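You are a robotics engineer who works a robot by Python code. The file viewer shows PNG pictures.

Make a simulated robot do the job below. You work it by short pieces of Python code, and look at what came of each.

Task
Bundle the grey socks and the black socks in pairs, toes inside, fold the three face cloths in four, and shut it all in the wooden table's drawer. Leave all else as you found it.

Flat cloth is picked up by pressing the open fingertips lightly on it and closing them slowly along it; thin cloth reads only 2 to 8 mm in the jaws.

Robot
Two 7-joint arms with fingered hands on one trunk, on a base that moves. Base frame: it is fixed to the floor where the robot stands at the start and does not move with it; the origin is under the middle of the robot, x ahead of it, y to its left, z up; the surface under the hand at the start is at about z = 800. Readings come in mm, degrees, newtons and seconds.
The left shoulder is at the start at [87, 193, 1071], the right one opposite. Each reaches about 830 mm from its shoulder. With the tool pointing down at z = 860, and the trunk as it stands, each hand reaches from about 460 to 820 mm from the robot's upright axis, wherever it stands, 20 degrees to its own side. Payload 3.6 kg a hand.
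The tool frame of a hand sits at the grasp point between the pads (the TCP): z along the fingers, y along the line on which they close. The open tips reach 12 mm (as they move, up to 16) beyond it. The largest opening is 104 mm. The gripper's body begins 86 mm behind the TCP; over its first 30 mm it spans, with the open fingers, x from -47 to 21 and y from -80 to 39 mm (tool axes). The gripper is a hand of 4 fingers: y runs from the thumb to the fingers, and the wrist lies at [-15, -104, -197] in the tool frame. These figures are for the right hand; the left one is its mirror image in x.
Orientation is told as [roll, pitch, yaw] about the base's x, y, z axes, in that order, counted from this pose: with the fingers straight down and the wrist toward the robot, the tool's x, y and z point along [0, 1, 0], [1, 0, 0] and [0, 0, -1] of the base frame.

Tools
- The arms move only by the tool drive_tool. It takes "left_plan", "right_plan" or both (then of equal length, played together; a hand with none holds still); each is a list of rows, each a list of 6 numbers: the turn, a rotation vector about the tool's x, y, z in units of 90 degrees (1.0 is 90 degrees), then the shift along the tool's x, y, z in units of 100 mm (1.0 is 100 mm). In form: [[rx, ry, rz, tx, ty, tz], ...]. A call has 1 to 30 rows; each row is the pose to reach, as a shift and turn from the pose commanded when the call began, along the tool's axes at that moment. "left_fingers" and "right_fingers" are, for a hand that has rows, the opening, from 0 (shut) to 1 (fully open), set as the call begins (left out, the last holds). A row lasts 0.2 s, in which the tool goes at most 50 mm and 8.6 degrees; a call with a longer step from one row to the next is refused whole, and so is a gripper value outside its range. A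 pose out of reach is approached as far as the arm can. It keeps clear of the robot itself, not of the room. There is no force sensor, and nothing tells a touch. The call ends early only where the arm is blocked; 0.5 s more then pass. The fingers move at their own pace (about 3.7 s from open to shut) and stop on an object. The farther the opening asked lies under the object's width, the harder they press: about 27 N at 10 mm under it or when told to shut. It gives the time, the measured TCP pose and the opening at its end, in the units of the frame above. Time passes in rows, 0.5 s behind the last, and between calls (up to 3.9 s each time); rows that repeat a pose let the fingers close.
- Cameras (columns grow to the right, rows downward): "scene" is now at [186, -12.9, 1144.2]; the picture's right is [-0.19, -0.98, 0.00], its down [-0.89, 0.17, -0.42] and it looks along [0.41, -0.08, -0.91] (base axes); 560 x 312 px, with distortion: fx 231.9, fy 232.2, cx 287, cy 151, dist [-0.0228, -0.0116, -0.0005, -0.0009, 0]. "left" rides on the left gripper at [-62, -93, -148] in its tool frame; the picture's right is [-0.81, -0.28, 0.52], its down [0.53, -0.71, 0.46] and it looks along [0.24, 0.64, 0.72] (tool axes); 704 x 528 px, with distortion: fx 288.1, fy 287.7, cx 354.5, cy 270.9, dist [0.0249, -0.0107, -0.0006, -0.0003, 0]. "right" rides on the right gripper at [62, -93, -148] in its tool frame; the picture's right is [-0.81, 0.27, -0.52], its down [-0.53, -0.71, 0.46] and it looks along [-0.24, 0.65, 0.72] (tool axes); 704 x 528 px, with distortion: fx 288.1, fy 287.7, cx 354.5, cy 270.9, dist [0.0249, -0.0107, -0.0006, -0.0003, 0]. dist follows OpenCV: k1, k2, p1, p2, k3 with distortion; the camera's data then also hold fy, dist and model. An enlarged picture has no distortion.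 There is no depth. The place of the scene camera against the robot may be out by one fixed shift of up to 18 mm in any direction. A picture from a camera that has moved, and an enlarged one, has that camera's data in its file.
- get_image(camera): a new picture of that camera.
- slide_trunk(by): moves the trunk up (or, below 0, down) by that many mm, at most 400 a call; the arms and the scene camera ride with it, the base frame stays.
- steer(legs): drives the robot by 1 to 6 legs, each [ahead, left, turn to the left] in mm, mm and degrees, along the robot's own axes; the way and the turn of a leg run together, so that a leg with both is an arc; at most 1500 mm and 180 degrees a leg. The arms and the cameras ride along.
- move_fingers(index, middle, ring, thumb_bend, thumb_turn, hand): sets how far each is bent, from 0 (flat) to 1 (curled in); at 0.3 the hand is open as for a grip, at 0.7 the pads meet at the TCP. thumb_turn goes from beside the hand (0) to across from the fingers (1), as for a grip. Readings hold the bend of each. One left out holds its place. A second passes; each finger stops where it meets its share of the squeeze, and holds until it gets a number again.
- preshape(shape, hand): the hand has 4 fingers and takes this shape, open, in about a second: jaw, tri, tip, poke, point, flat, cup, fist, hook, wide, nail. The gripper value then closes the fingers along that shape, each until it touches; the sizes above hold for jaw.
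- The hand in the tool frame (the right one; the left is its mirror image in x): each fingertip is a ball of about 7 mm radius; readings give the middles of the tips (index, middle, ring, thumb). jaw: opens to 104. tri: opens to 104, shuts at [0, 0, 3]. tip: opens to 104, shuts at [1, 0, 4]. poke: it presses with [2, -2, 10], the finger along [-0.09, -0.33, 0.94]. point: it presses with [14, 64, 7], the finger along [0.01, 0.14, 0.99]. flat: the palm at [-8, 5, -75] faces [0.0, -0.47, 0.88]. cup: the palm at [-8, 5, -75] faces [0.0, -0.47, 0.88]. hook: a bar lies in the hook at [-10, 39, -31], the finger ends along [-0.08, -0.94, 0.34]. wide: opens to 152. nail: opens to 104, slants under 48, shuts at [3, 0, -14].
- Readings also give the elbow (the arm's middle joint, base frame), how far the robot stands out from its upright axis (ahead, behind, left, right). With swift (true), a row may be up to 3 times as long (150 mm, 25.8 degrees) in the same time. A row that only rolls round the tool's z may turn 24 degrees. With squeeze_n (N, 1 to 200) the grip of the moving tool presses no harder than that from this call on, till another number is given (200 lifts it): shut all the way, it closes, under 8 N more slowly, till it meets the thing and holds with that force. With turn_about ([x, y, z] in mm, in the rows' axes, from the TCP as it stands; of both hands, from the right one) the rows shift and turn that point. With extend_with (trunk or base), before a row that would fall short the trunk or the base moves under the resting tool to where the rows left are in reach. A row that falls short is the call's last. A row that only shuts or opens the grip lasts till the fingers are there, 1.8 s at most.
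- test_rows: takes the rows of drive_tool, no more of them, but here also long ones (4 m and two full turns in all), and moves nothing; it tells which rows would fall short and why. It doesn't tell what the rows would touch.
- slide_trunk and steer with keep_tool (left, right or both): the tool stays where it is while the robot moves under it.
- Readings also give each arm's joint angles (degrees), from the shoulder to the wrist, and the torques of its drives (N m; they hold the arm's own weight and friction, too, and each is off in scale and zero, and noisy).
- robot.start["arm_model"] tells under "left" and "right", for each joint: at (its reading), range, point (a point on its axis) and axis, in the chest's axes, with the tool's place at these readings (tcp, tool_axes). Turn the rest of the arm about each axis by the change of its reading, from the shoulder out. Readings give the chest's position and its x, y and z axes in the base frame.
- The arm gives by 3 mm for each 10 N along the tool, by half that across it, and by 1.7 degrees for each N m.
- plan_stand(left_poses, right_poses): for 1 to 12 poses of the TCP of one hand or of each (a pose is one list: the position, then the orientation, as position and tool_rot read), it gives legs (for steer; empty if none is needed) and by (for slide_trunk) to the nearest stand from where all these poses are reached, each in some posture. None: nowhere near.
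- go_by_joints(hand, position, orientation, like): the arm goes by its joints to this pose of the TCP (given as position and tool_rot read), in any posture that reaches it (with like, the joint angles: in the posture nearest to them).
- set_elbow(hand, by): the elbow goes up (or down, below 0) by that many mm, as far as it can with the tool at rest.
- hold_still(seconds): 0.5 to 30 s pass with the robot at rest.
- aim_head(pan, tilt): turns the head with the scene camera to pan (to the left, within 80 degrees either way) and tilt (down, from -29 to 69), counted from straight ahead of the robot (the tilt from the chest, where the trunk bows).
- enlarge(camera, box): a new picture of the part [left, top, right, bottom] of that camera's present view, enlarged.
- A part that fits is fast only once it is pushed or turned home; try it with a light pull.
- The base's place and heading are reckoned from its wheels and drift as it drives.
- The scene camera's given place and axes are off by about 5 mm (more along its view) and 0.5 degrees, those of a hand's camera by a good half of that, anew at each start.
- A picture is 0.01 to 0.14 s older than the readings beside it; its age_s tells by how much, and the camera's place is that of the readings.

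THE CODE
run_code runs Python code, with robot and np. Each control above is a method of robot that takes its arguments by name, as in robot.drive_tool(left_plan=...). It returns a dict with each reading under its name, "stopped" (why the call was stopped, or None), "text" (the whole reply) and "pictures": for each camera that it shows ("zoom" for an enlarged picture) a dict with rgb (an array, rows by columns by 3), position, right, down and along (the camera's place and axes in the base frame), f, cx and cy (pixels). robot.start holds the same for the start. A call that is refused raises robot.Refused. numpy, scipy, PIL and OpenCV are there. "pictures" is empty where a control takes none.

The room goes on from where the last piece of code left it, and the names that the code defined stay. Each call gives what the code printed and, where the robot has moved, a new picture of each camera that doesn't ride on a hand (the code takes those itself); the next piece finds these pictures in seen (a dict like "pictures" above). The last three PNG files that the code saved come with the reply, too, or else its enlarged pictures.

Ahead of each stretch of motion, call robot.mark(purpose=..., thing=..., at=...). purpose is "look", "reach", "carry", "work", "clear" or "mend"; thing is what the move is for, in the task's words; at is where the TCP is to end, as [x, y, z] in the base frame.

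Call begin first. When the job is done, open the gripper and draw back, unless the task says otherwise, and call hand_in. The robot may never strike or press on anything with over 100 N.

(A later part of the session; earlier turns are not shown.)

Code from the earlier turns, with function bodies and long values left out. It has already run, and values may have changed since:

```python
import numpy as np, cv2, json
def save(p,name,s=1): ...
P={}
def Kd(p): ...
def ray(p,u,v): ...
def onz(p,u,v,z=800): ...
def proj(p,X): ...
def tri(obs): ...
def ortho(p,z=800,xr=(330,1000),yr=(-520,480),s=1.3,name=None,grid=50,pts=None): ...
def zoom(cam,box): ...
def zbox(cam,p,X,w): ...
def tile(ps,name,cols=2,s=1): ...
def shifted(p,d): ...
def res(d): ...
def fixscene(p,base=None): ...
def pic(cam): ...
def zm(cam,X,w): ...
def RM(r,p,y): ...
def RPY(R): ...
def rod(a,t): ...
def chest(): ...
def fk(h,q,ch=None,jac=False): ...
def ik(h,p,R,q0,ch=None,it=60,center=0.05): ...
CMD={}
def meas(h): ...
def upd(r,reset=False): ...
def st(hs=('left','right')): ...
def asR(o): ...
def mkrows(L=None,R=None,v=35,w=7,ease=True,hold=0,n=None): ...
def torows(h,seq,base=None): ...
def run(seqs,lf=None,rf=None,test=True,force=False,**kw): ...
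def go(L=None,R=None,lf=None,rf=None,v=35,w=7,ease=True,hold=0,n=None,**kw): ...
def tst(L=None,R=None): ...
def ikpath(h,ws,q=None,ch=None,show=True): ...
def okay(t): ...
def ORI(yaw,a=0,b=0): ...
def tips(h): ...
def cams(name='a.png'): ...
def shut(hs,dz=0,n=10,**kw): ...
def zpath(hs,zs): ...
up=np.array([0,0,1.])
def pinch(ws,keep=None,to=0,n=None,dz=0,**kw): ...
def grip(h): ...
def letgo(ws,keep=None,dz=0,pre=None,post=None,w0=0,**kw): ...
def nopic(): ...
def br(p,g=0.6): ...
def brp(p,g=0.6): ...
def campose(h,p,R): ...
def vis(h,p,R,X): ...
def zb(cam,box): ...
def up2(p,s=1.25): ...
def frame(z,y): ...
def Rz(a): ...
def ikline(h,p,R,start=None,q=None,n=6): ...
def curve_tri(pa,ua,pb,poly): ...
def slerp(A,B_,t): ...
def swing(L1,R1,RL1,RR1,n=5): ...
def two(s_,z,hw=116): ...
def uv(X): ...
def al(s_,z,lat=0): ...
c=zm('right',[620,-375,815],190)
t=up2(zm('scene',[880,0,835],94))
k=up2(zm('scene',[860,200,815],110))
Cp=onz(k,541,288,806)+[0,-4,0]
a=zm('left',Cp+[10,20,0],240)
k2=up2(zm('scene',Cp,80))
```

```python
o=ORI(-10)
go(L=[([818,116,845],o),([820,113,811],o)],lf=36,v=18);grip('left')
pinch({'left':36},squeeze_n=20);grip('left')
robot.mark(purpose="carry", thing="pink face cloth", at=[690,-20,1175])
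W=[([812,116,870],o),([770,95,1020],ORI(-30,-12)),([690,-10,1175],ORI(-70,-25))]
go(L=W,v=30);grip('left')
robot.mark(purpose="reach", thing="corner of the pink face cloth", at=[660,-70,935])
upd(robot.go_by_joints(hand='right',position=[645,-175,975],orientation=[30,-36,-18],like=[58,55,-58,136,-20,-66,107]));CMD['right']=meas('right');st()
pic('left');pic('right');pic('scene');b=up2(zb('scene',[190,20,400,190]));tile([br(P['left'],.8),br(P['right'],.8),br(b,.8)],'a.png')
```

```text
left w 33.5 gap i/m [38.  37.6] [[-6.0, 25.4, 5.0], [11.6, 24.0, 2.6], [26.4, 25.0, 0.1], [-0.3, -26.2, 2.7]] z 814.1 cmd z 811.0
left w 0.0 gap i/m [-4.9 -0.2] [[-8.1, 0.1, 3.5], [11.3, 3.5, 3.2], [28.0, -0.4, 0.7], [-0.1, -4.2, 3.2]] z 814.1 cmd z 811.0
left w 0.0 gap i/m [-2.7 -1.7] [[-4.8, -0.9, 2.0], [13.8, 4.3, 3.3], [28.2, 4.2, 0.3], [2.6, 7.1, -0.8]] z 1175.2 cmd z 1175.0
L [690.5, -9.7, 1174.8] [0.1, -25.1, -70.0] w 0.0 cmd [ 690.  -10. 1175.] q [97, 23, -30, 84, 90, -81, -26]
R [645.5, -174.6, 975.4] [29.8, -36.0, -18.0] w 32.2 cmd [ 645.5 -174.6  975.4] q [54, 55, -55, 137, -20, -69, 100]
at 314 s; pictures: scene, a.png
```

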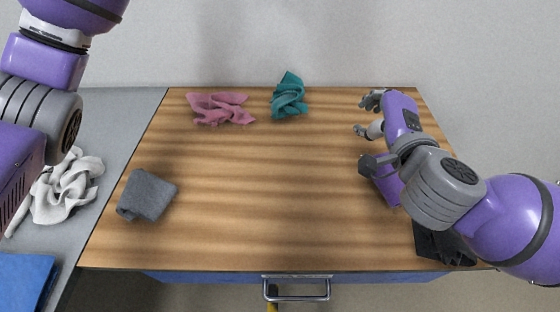

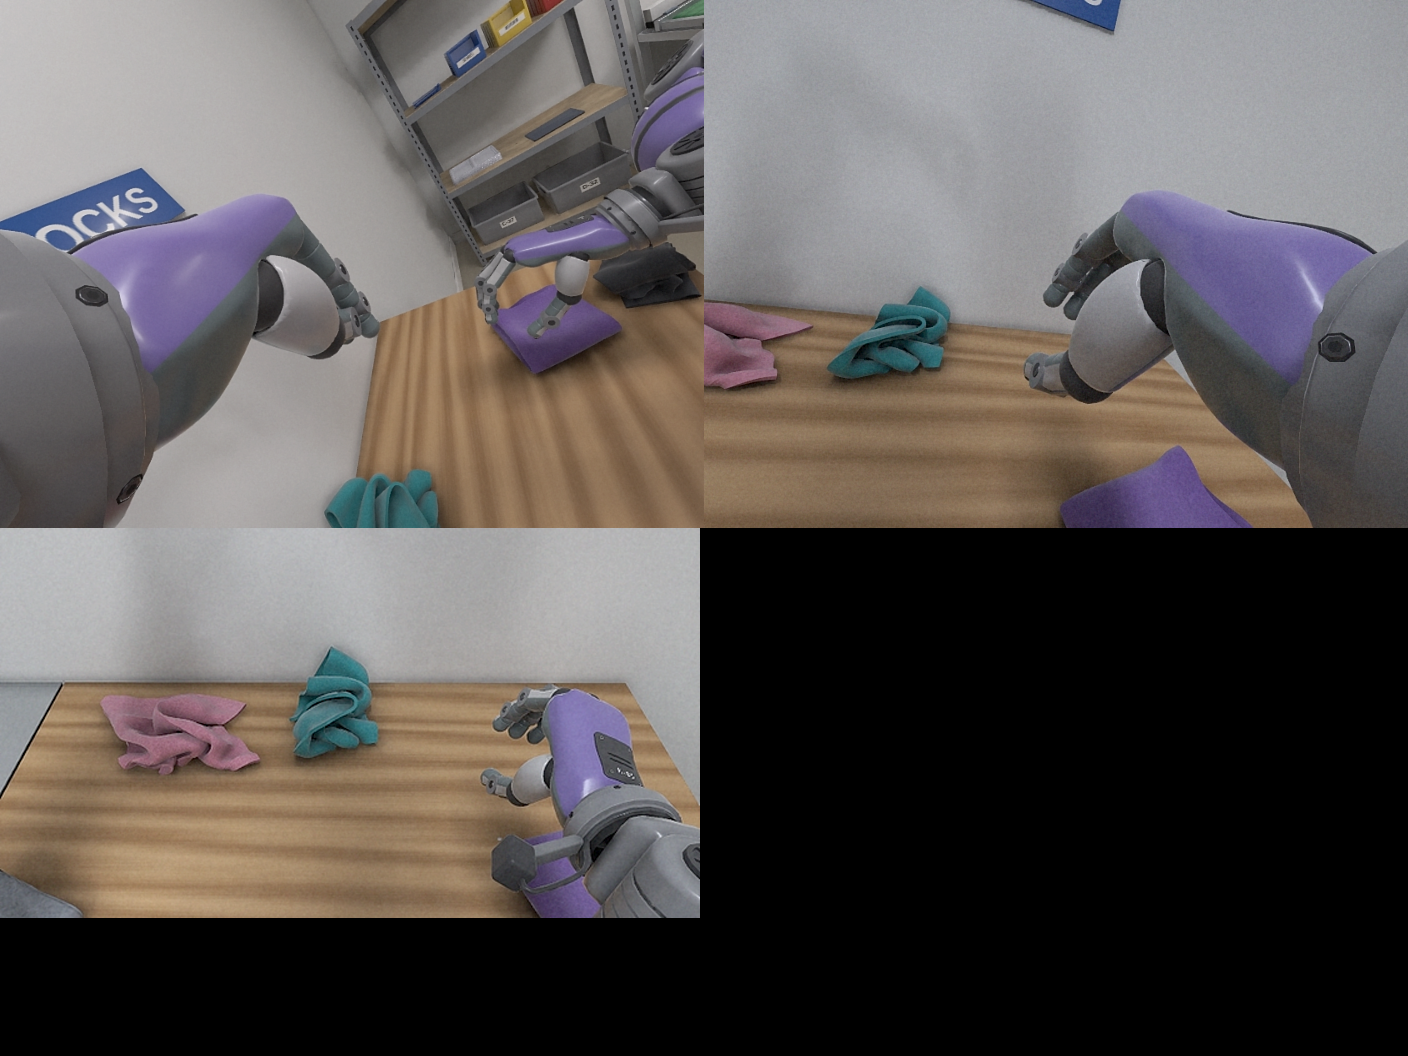

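```python
k=up2(zm('scene',[810,130,810],80));a=zb('right',[0,290,130,400]);tile([br(k,.8),br(a,.8)],'a.png')
ortho(brp(k,.8),z=808,xr=(740,920),yr=(40,240),s=3,name='o2.png',grid=20)
```

```text
at 314 s; pictures: a.png, o2.png
```

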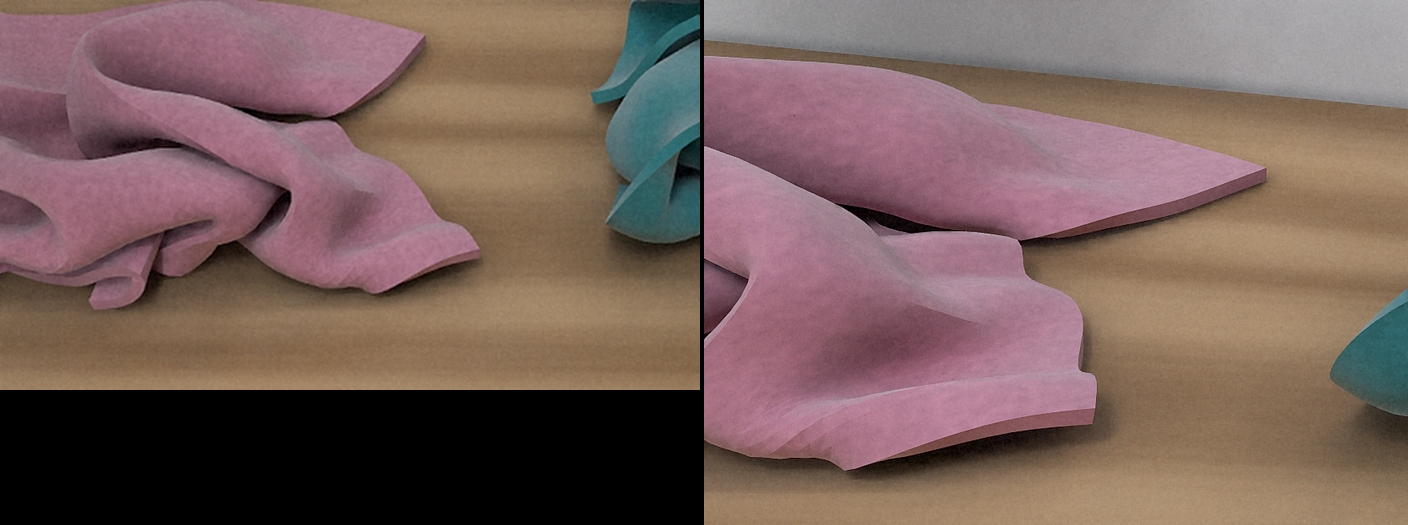

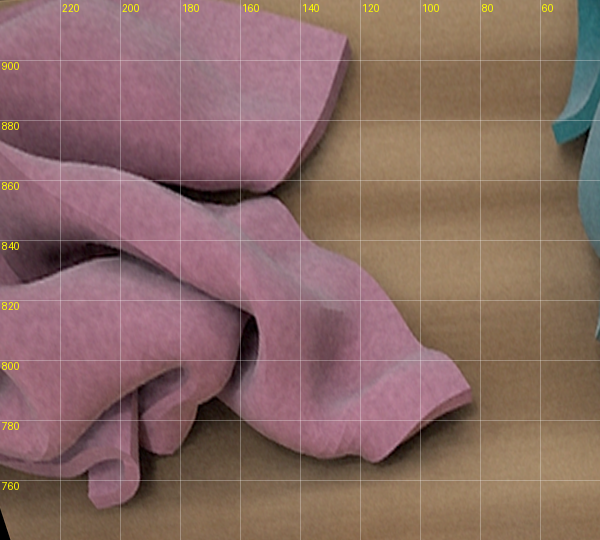

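```python
Cp,e=tri([(k,478,254),(a,390,415)]);print(Cp,e,tri([(k,377,292),(a,141,470)]))
dxy=Cp-[787,82,0];dxy[2]=0;print(dxy)
robot.mark(purpose="mend", thing="corner of the pink face cloth", at=[792,116,811])
o=ORI(8,0,4);T=np.array([792,116,810.5])+np.clip(dxy,-5,5)
go(L=[([745,70,1030],ORI(-30,-12)),(T+[-4,0,70],o),(T+[0,0,25],o),(T,o)],lf=42,v=32);grip('left')
pinch({'left':42},squeeze_n=20);grip('left')
pic('left');pic('right');tile([br(zm('left',T,240),.8),br(zb('right',[0,270,160,400]),.8)],'a.png')
```

```text
[781.54466707  81.79098224 813.0866354 ] [0.8, 0.8] (array([762.52745729, 113.38246259, 810.0158289 ]), [1.5, 1.5])
[-5.45533293 -0.20901776  0.        ]
left w 40.0 gap i/m [43.2 43.1] [[-5.6, 28.4, 3.8], [11.1, 27.3, 3.8], [28.4, 26.9, -0.3], [-0.3, -28.6, 3.2]] z 815.9 cmd z 810.5
left w 0.0 gap i/m [2.3 4.4] [[-6.3, 3.5, 4.1], [10.6, 3.7, 3.3], [26.7, 0.9, -0.7], [0.2, -11.4, 4.5]] z 816.4 cmd z 810.5
at 321 s; pictures: scene, a.png
```

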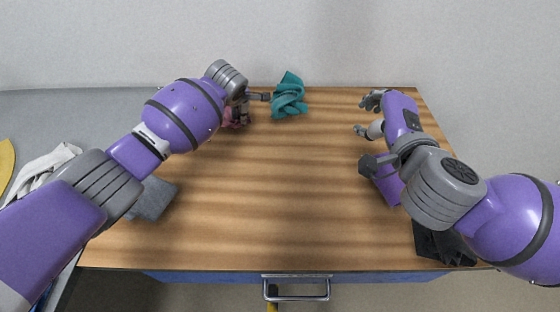

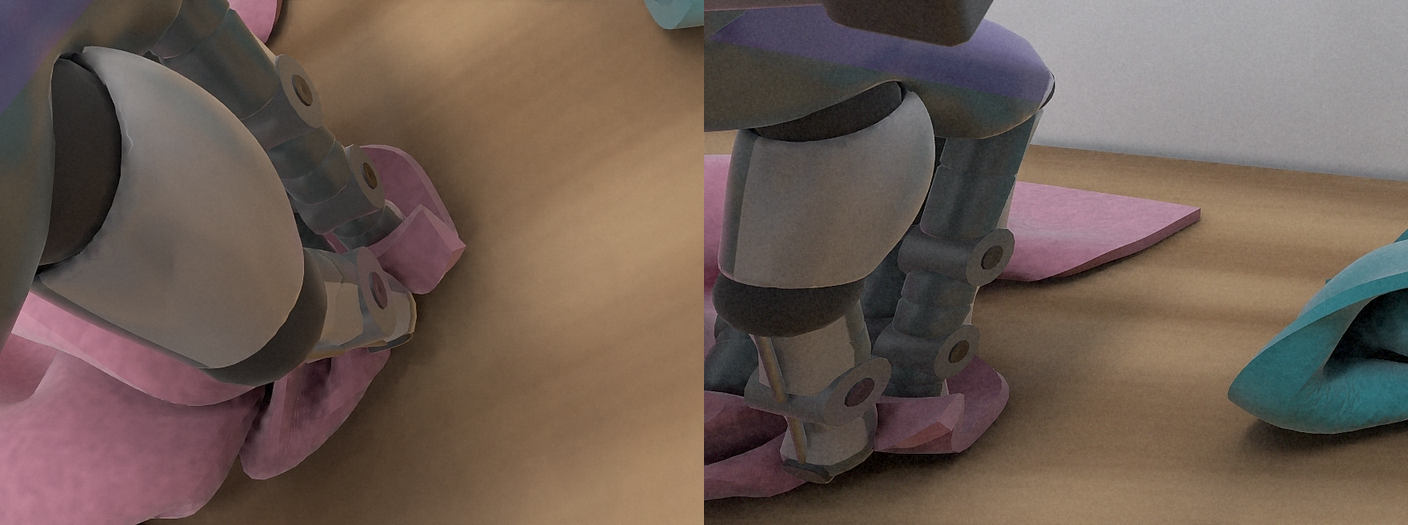

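```python
robot.mark(purpose="carry", thing="pink face cloth", at=[690,-20,1175])
go(L=[(T+[-2,6,60],o),([765,110,1020],ORI(-15,-10)),([690,-10,1175],ORI(-60,-25))],v=28,hold=3);grip('left')
pic('left');pic('right');pic('scene');b=up2(zb('scene',[190,20,400,190]));tile([br(P['left'],.8),br(P['right'],.8),br(b,.8)],'a.png')
```

```text
left w 0.0 gap i/m [1.2 3.5] [[-5.7, 4.4, 4.4], [11.2, 1.4, 2.3], [27.5, 0.2, -1.9], [-1.7, -10.3, 3.9]] z 1175.5 cmd z 1175.0
at 326 s; pictures: scene, a.png
```

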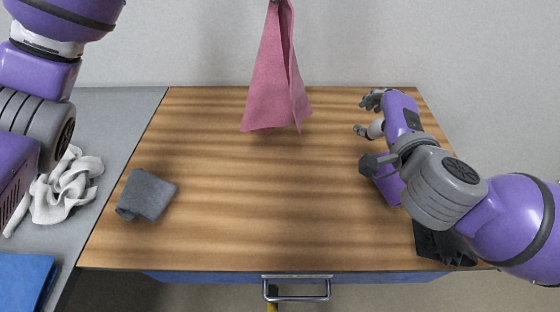

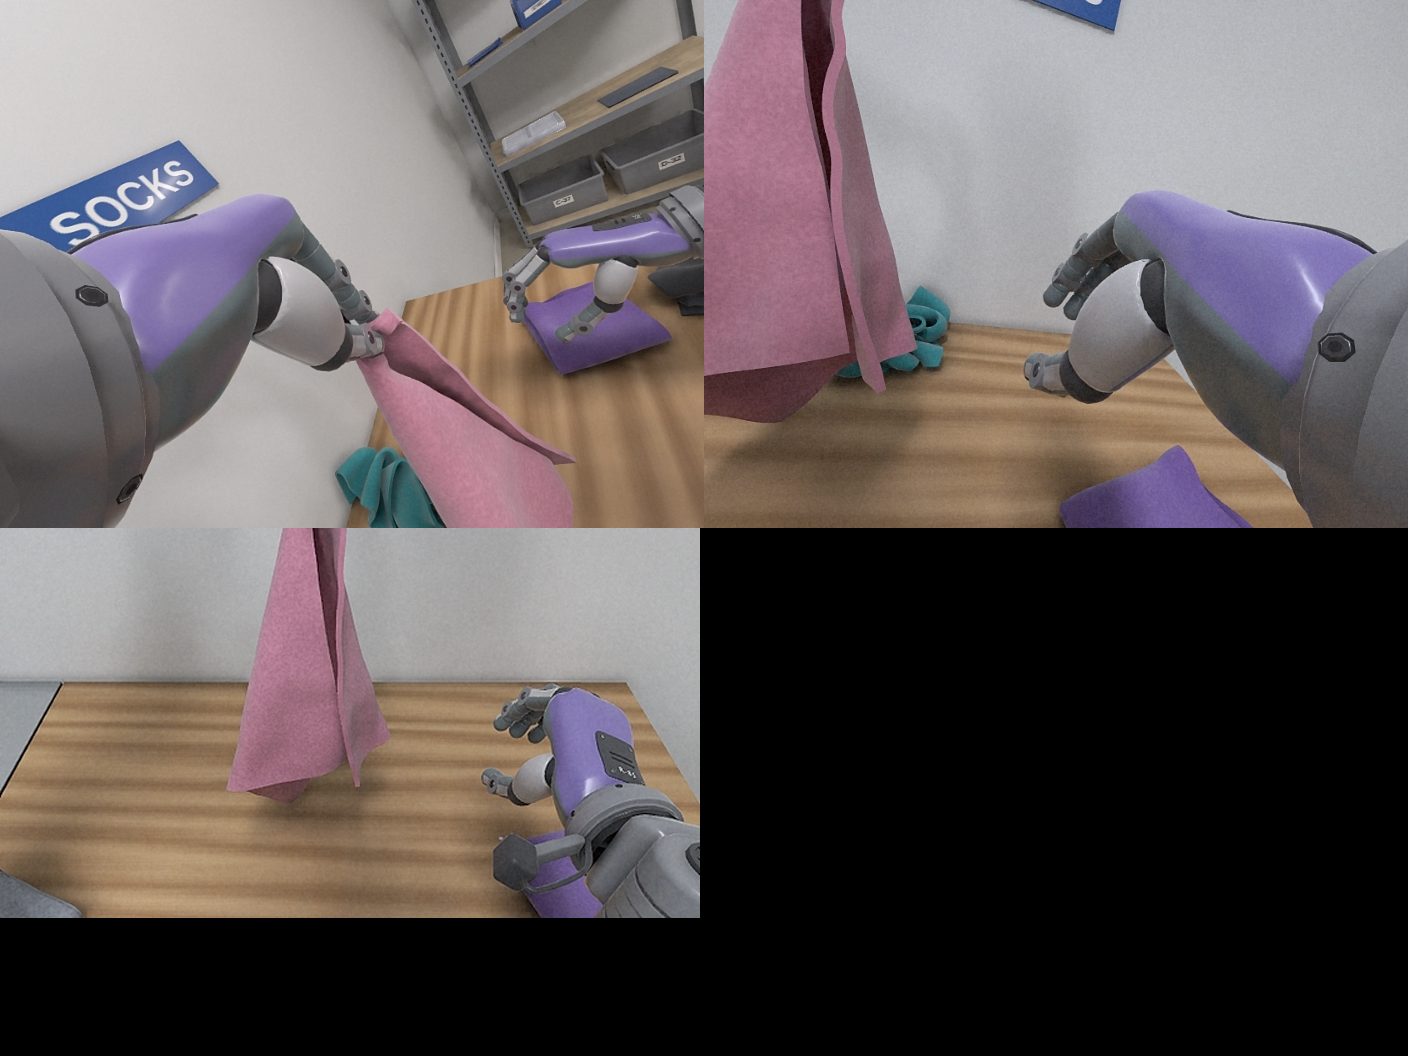

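```python
a=zb('right',[90,270,270,405]);b=up2(zb('scene',[265,90,345,140]));c=zb('left',[480,380,640,500]);tile([br(a,.8),br(b,.8),br(c,.8)],'a.png')
```

```text
at 331 s; pictures: a.png
```

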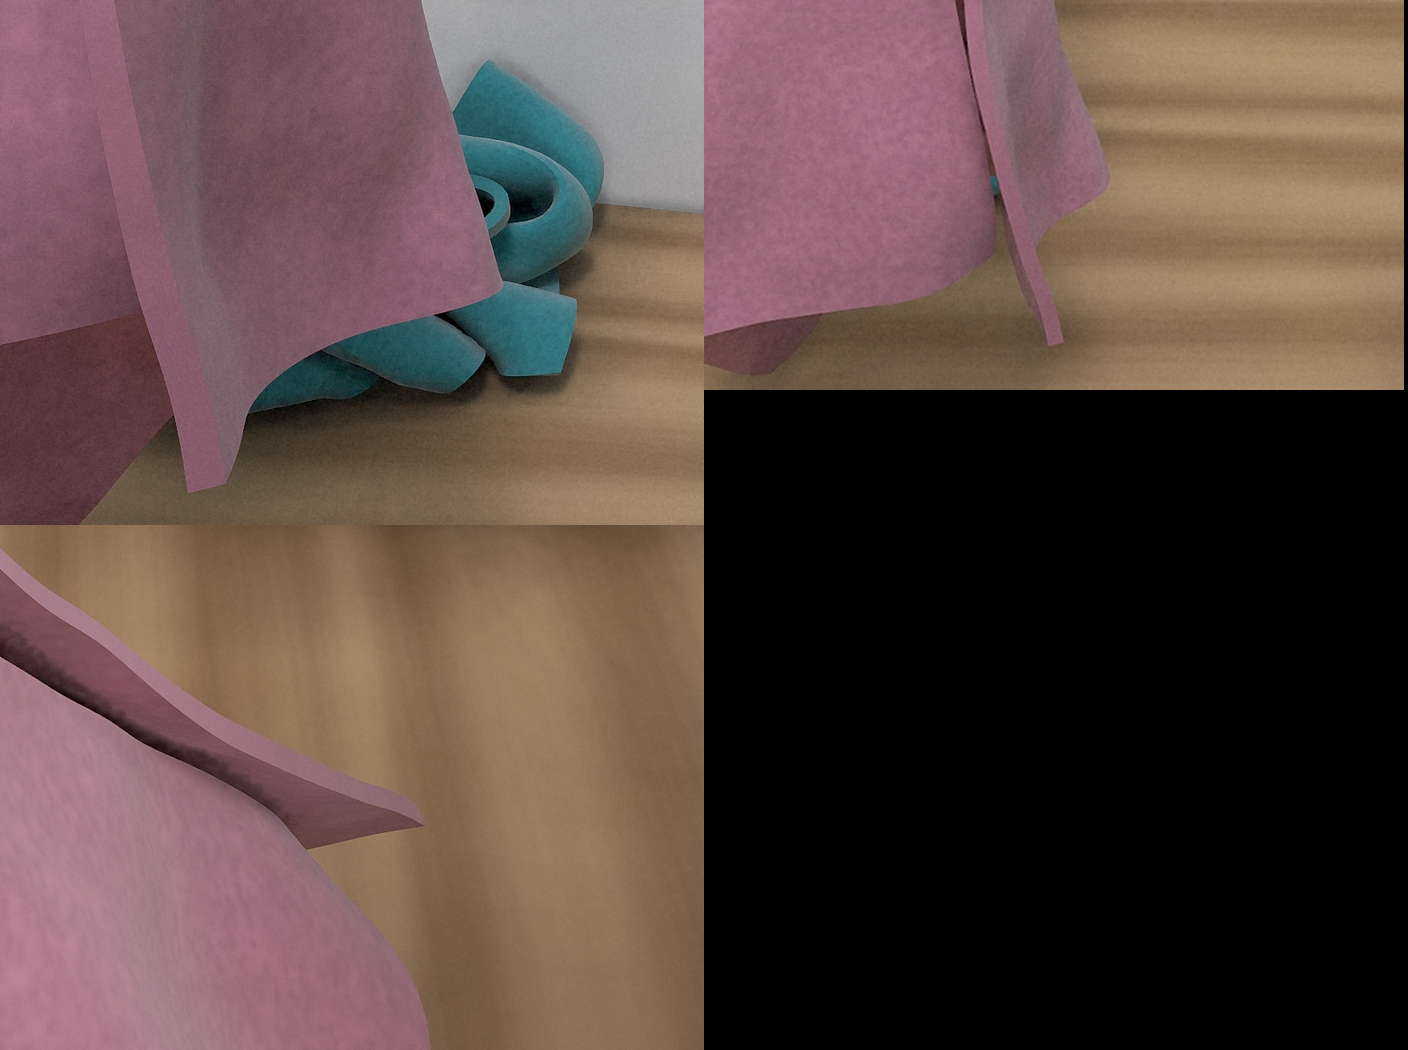

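```python
C,e=tri([(a,207,488),(b,351,344),(c,420,294)]);print(C,e,np.linalg.norm(C-meas('left')[0]))
hb=[(358,343),(345,295),(333,252),(345,225),(404,190)]
print('bottom',curve_tri(c,(306,324),b,[(342,346),(320,300),(300,240)]),curve_tri(c,(306,324),a,[(190,490),(220,440),(250,405),(290,365)]),tri([(a,500,290),(b,404,188)]))
hu=[(351,344),(318,250),(290,150),(268,50)]
for q in[(300,238),(200,190)]:print('up',curve_tri(c,q,b,hu))
print('fold',curve_tri(c,(425,500),b,[(290,255),(270,280),(220,298),(150,308)]),curve_tri(a,(130,315),b,[(290,255),(270,280),(220,298),(150,308)]))
nopic()
```

```text
[634.17798377 -63.08113116 920.44684837] [1.0, 1.4, 0.5] 266.59788635633646
bottom (array([657.5, -54.7, 915.2]), 0.0) (array([657.7, -55. , 914.4]), 0.0) (array([714.33763175, -78.57476283, 909.80333818]), [0.0, 0.0])
up (array([641.5, -46.1, 977.1]), 0.0)
up (array([ 648.7,  -37.9, 1009.4]), 0.3)
fold (array([633.9, -18.5, 934.6]), 0.0) (array([647.8, -43.5, 937.7]), 0.1)
at 331 s; pictures: n.png
```

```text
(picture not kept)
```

```python
e1=np.array([0.12,0.28,0.95]);e2=np.array([0.94,0.24,-0.22]);e2/=np.linalg.norm(e2)
n_=np.cross(e2,e1);n_/=np.linalg.norm(n_);print(n_)
Rg=frame(e2*0.95-e1*0.33,n_+np.array([0.12,0,0.0]));tg=C+e1*15+e2*17-Rg[:,2]*4+Rg[:,1]*7;print(tg,RPY(Rg))
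W=[(tg-Rg[:,2]*70+Rg[:,1]*25,slerp(CMD['right'][1],Rg,0.8)),(tg-Rg[:,2]*40,Rg)]
ikpath('right',W+[(tg,Rg)]);t=tst(R=W+[(tg,Rg)]);nopic()
```

```text
[ 0.29192898 -0.92679385  0.23628505]
[650.86073302 -61.6711577  934.95143633] [ 57.4939796  -16.17238908 -70.87790267]
r [600.0, -94.0, 978.0] [54.0, -22.0, -62.0] err 0 margin 15 [26, -1, -43, 129, -67, -81, 96] elbow [222.0, -229.0, 875.0]
r [617.0, -67.0, 956.0] [57.0, -16.0, -71.0] err 0 margin 14 [28, -9, -43, 116, -75, -82, 109] elbow [228.0, -185.0, 882.0]
r [651.0, -62.0, 935.0] [57.0, -16.0, -71.0] err 0 margin 14 [32, -9, -40, 108, -72, -81, 114] elbow [253.0, -187.0, 885.0]
every row is in reach
right fingertips at the last pose, as now bent (base frame): [[663.0, -80.0, 944.0], [656.0, -87.0, 930.0], [646.0, -94.0, 920.0], [645.0, -40.0, 927.0]]
at 332 s; pictures: scene, n.png
```

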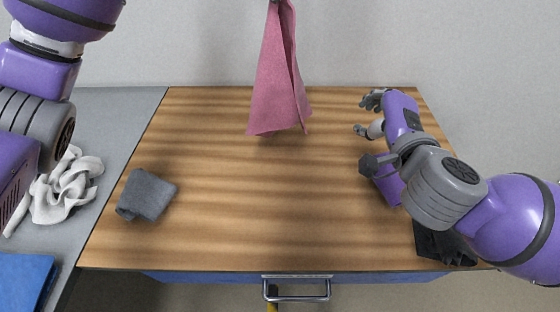

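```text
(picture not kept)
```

```python
upd(robot.hold_still(seconds=4))
pic('left');pic('right');pic('scene')
a=zb('right',[90,270,270,405]);b=up2(zb('scene',[265,90,345,140]));c=zb('left',[480,380,640,500]);upd(robot.hold_still(seconds=0.6));b2=up2(zb('scene',[265,90,345,140]));tile([br(a,.8),br(b,.8),br(c,.8),br(b2,.8)],'a.png')
```

```text
at 337 s; pictures: scene, a.png
```

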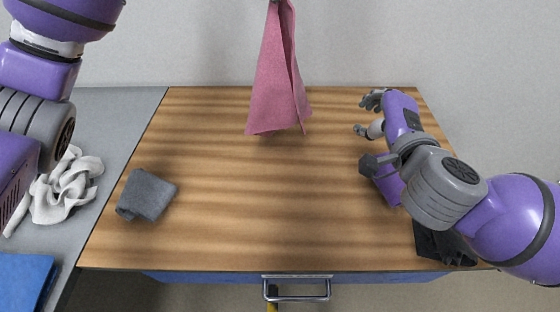

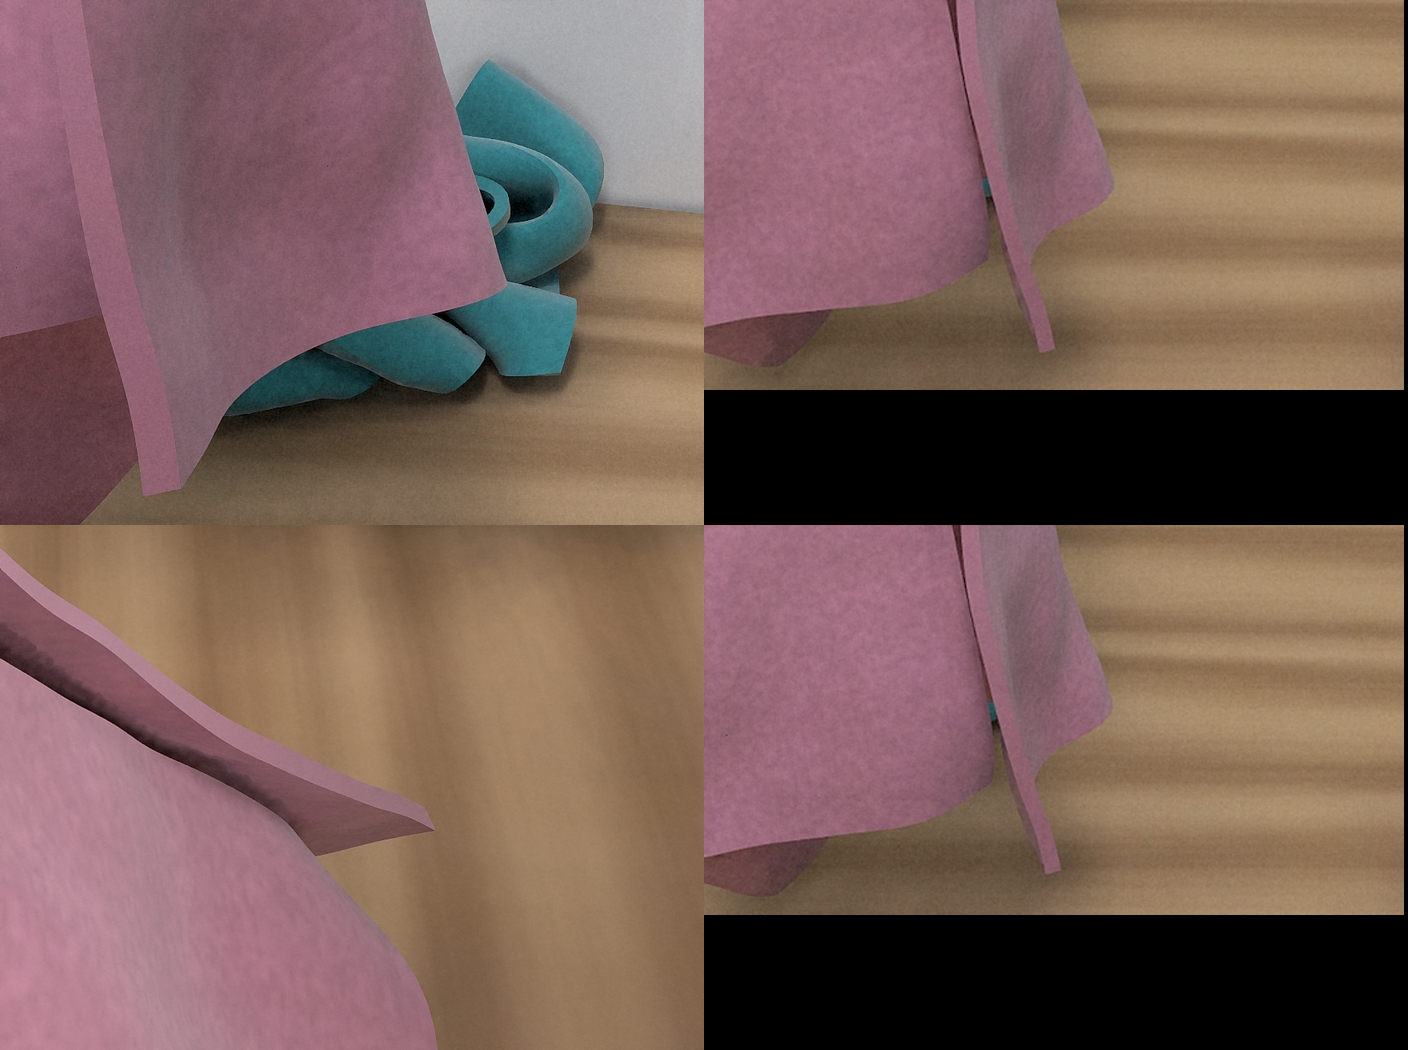

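```python
C,e=tri([(a,162,492),(b,343,351),(c,430,299)]);print(C,e);C=C+[0.5,-1,0]
tg=C+e1*15+e2*17-Rg[:,2]*4+Rg[:,1]*6
go(R=[(tg-Rg[:,2]*70+Rg[:,1]*25,slerp(CMD['right'][1],Rg,0.8)),(tg-Rg[:,2]*36,Rg)],rf=30,v=22);st(['right'])
pic('left');pic('right');pic('scene');a=zm('right',C,200);c=zb('left',[480,380,640,500]);tile([br(a,.8),br(c,.8)],'a.png');print(proj(a,[C]),proj(c,[C]),proj(c,tips('right')))
```

```text
[630.64732543 -60.49043936 922.47257232] [2.1, 1.3, 1.3]
R [616.8, -64.9, 955.5] [57.9, -16.1, -70.9] w 30.4 cmd [617.1 -64.  955.3] q [42, 3, -56, 116, -63, -102, 118]
[[353.85262778 266.85373338]] [[434.81251749 297.01477705]] [[375.07807121 101.5471883 ]
 [425.73348531 105.51388929]
 [495.78919508 105.85579389]
 [534.3826199  351.00195887]]
at 339 s; pictures: scene, a.png
```

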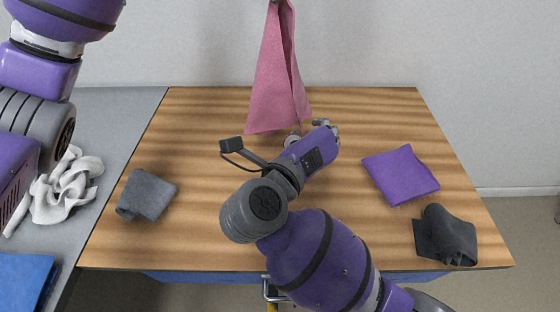

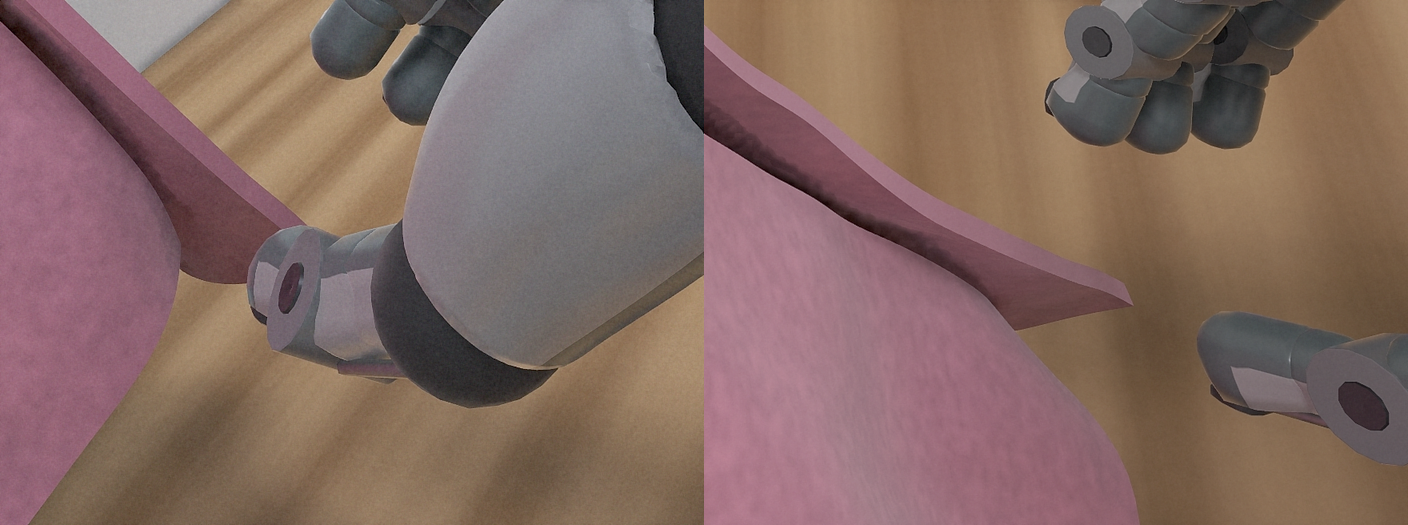

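```python
tg=tg+Rg[:,1]*2
go(R=[(tg,Rg)],v=12)
pic('left');pic('right');a=zm('right',tg,200);c=zb('left',[480,380,640,500])
pinch({'right':30},keep={'right':-0.5},to=0,squeeze_n=15);grip('right')
pic('left');pic('right');a2=zm('right',tg,200);c2=zb('left',[480,380,640,500]);tile([br(a,.8),br(c,.8),br(a2,.8),br(c2,.8)],'a.png',s=0.8)
```

```text
right w 0.0 gap i/m [2.  3.5] [[6.4, 3.7, 4.7], [-12.0, 1.7, 4.8], [-27.5, 0.9, 0.0], [0.0, -11.0, 4.1]] z 937.0 cmd z 937.3
at 344 s; pictures: scene, a.png
```

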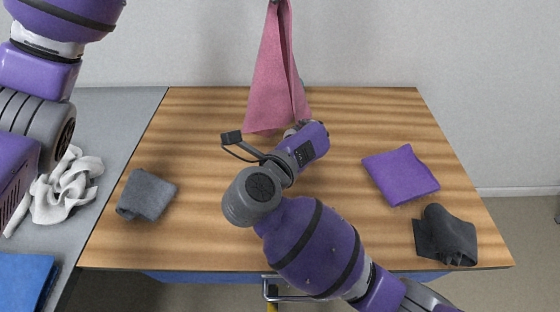

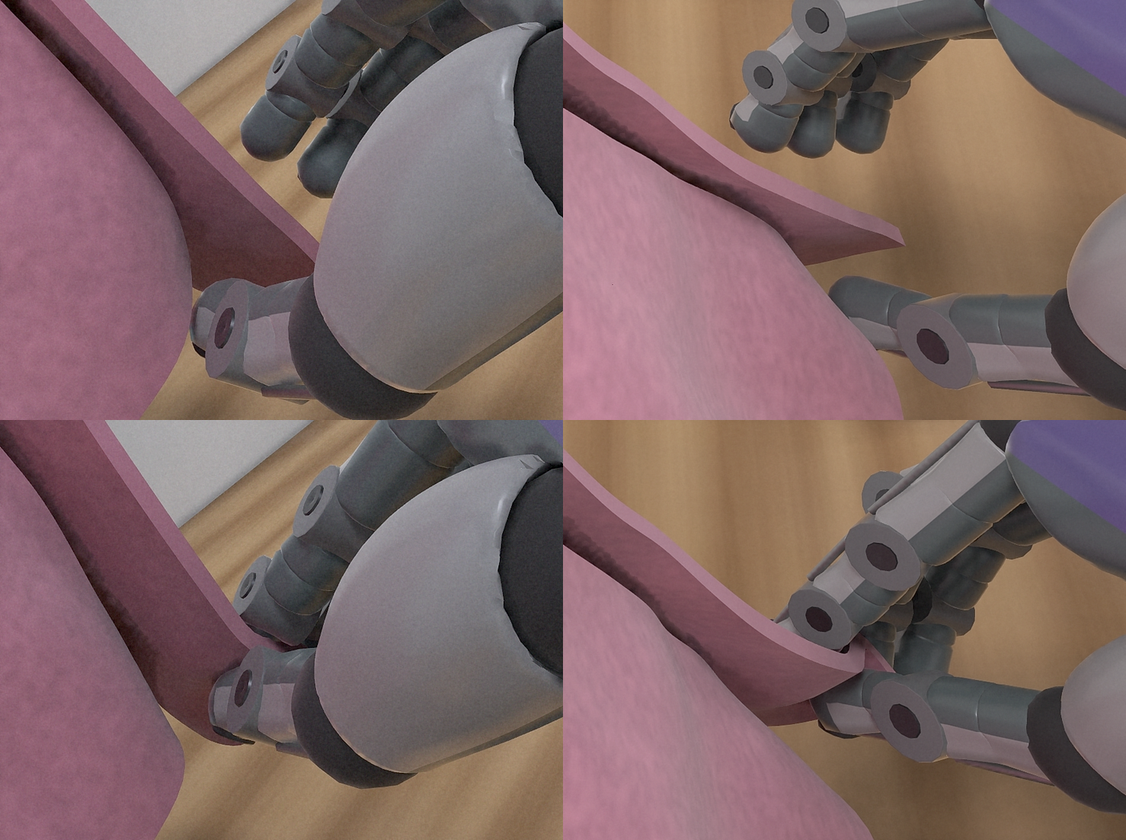

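```python
th=16;u_=Rz(th)@[1,0,0];v_=Rz(th)@[0,1,0];N=np.array([466,25,0.])
oLh=ORI(th-100,-12);oRh=ORI(th+28,-5)
mid=N+u_*50+up*1095
Lw,Rw=swing(mid+v_*117,mid-v_*117,oLh,oRh)
oLe=ORI(th-120,0);oRe=ORI(th+14,-28)
plan=[(-5,1075,oLh,ORI(th+32,3)),(-10,1045,oLh,ORI(th+32,3)),(60,1003,oLh,ORI(th+25,0)),(185,930,oLh,ORI(th+15,-5)),(112,900,slerp(oLh,oLe,.5),ORI(th+15,-18)),(35,823,oLe,oRe)]
L2=[(two(s_,z,117)[0],a_) for s_,z,a_,b_ in plan];R2=[(two(s_,z,117)[1],b_) for s_,z,a_,b_ in plan]
t=tst(Lw+L2,Rw+R2);ikpath('left',Lw[-1:]+L2);ikpath('right',Rw+R2);nopic()
```

```text
right hand would fall short: row 3, 4 (row 3: joint 4 at its end (1 is at the shoulder); short by 14.0 mm and 7.0 degrees; another posture of the arm reaches the last pose; with extend_with the robot looks for a place from which the rows are in reach)
left fingertips at the last pose, as now bent (base frame): [[459.0, 145.0, 818.0], [477.0, 143.0, 821.0], [493.0, 141.0, 825.0], [468.0, 157.0, 819.0]]
right fingertips at the last pose, as now bent (base frame): [[533.0, -70.0, 820.0], [539.0, -88.0, 819.0], [545.0, -101.0, 823.0], [528.0, -81.0, 817.0]]
l [482.0, 151.0, 1095.0] [0.0, -12.0, -84.0] err 0 margin 26 [71, 65, -17, 118, 121, -87, -38] elbow [272.0, 414.0, 1106.0]
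l [429.0, 136.0, 1075.0] [0.0, -12.0, -84.0] err 0 margin 13 [51, 71, -2, 131, 123, -80, -37] elbow [221.0, 426.0, 1107.0]
l [424.0, 135.0, 1045.0] [0.0, -12.0, -84.0] err 0 margin 11 [41, 70, 3, 133, 119, -78, -40] elbow [206.0, 424.0, 1092.0]
l [491.0, 154.0, 1003.0] [0.0, -12.0, -84.0] err 0 margin 26 [54, 65, -17, 118, 113, -80, -49] elbow [244.0, 411.0, 1075.0]
l [612.0, 188.0, 930.0] [0.0, -12.0, -84.0] err 0 margin 30 [72, 49, -35, 83, 106, -85, -69] elbow [328.0, 365.0, 1052.0]
l [541.0, 168.0, 900.0] [1.0, -6.0, -94.0] err 0 margin 33 [66, 57, -40, 99, 106, -82, -70] elbow [292.0, 388.0, 1058.0]
l [467.0, 147.0, 823.0] [0.0, 0.0, -104.0] err 0 margin 33 [58, 61, -49, 111, 97, -74, -74] elbow [261.0, 395.0, 1050.0]
r [624.0, -66.0, 953.0] [46.0, -24.0, -48.0] err 0 margin 19 [31, 3, -42, 125, -54, -78, 90] elbow [251.0, -248.0, 877.0]
r [607.0, -82.0, 980.0] [32.0, -27.0, -23.0] err 0 margin 5 [33, 9, -34, 139, -28, -79, 60] elbow [265.0, -283.0, 881.0]
r [590.0, -91.0, 1019.0] [18.0, -24.0, 1.0] err 14 margin 1 [48, 20, -29, 143, 4, -94, 47] elbow [348.0, -338.0, 920.0]
r [571.0, -88.0, 1060.0] [7.0, -16.0, 24.0] err 0 margin 2 [84, 43, -47, 142, 44, -90, 59] elbow [436.0, -436.0, 1072.0]
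r [546.0, -74.0, 1095.0] [0.0, -5.0, 44.0] err 0 margin 11 [112, 45, -63, 133, 73, -81, 47] elbow [461.0, -439.0, 1180.0]
r [493.0, -89.0, 1075.0] [0.0, 3.0, 48.0] err 0 margin 5 [119, 47, -70, 139, 81, -80, 49] elbow [453.0, -449.0, 1205.0]
r [489.0, -90.0, 1045.0] [0.0, 3.0, 48.0] err 0 margin 3 [116, 49, -74, 141, 76, -78, 51] elbow [450.0, -454.0, 1192.0]
r [556.0, -71.0, 1003.0] [0.0, 0.0, 41.0] err 0 margin 13 [108, 44, -78, 131, 61, -75, 52] elbow [462.0, -436.0, 1158.0]
r [676.0, -36.0, 930.0] [-0.0, -5.0, 31.0] err 0 margin 38 [96, 33, -77, 106, 43, -66, 49] elbow [479.0, -382.0, 1096.0]
r [606.0, -57.0, 900.0] [0.0, -18.0, 31.0] err 0 margin 17 [77, 43, -74, 127, 14, -64, 60] elbow [416.0, -434.0, 1036.0]
r [532.0, -78.0, 823.0] [0.0, -28.0, 30.0] err 0 margin 13 [46, 48, -71, 131, -25, -53, 70] elbow [309.0, -463.0, 974.0]
at 345 s; pictures: scene, n.png
```

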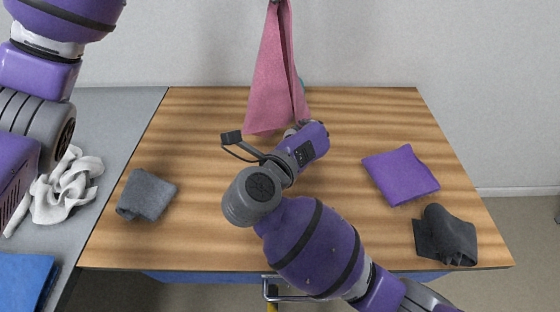

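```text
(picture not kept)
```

```python
N=np.array([478,25,0.]);mid=np.array([630,20,1095.])
Lw,Rw=swing(mid+v_*117,mid-v_*117,oLh,oRh)
robot.mark(purpose="work", thing="spread the pink face cloth", at=np.round(mid).tolist())
go(L=Lw,R=Rw,v=25,w=7,hold=1);st();grip('left');grip('right')
pic('left');pic('right');pic('scene');b=up2(zb('scene',[130,10,410,200]));tile([br(P['left'],.8),br(P['right'],.8),br(b,.8)],'a.png')
```

```text
L [598.0, 132.7, 1094.8] [0.0, -11.9, -84.1] w 0.0 cmd [ 597.8  132.5 1095. ] q [86, 41, -24, 93, 104, -100, -42]
R [661.8, -92.9, 1095.2] [0.1, -5.2, 44.1] w 0.0 cmd [ 662.2  -92.5 1095. ] q [96, 34, -44, 109, 66, -88, 20]
left w 0.0 gap i/m [1.2 3. ] [[-5.7, 4.4, 4.4], [10.5, 1.3, 1.9], [27.5, 0.2, -1.9], [-1.7, -10.3, 3.9]] z 1094.8 cmd z 1095.0
right w 0.0 gap i/m [-0.2  0. ] [[5.8, 5.1, 4.8], [-12.2, 0.2, 4.0], [-27.5, 0.9, 0.0], [-0.3, -7.2, 3.2]] z 1095.2 cmd z 1095.0
at 350 s; pictures: scene, a.png
```

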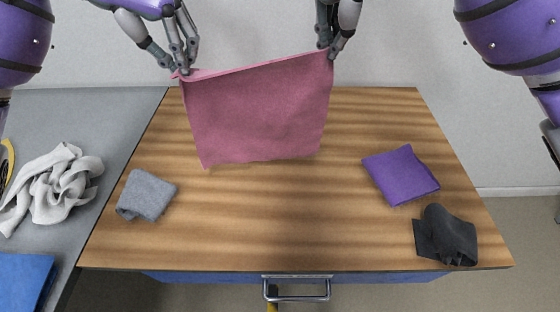

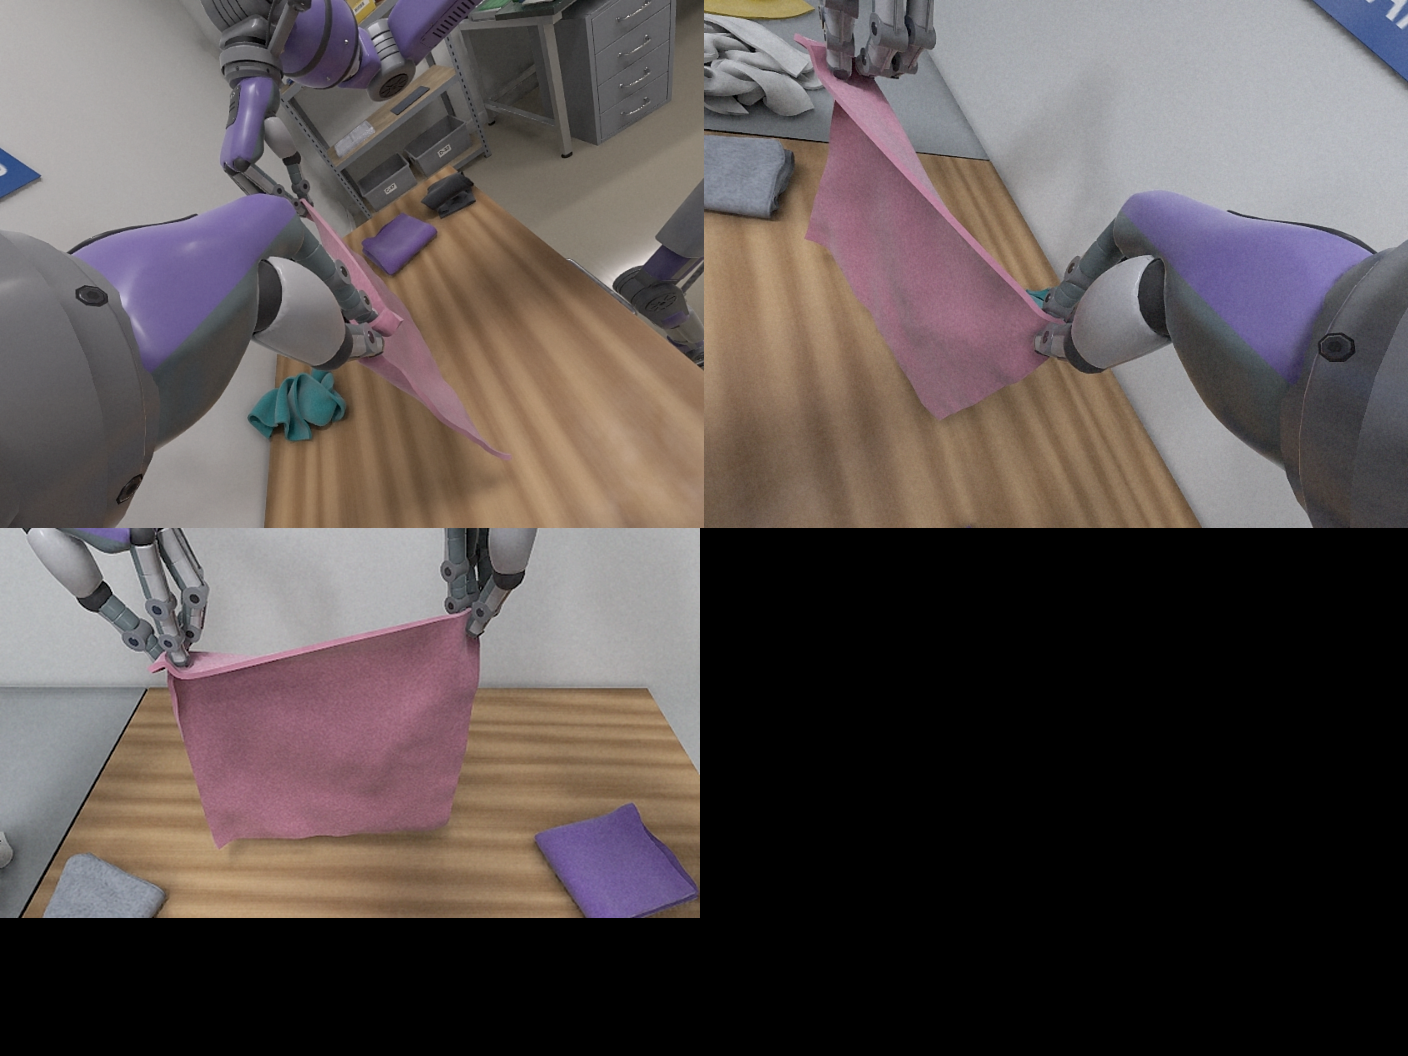

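```python
print(tri([(b,219,321),(P['right'],102,238),(P['left'],511,457)]),tri([(b,448,295),(P['right'],235,420)]))
plan=[(50,1088,oLh,ORI(th+30,0)),(-5,1072,oLh,ORI(th+32,3)),(-8,1045,oLh,ORI(th+32,3)),(55,1005,oLh,ORI(th+25,0)),(130,960,oLh,ORI(th+20,-3)),(188,928,oLh,ORI(th+15,-5))]
robot.mark(purpose="work", thing="fold the pink face cloth in half", at=np.round(two(35,823)[1]).tolist())
go(L=[(two(s_,z,115)[0],a_) for s_,z,a_,b_ in plan],R=[(two(s_,z,115)[1],b_) for s_,z,a_,b_ in plan],v=18);grip('left');grip('right')
pic('left');pic('right');pic('scene');b=up2(zb('scene',[130,110,410,280]));tile([br(P['left'],.8),br(P['right'],.8),br(b,.8)],'a.png')
```

```text
(array([572.66710699, 159.89366197, 854.32375884]), [4.3, 8.3, 4.7]) (array([ 656.24286032, -101.69667782,  831.89559704]), [0.2, 0.2])
left w 0.0 gap i/m [1.5 3. ] [[-7.0, 4.3, 4.6], [10.5, 1.3, 1.9], [27.5, 0.2, -1.9], [-1.7, -10.3, 3.9]] z 927.8 cmd z 928.0
right w 0.0 gap i/m [-0.2  0. ] [[5.8, 5.1, 4.8], [-12.2, 0.2, 4.0], [-27.5, 0.9, 0.0], [-0.3, -7.2, 3.2]] z 927.8 cmd z 928.0
at 356 s; pictures: scene, a.png
```

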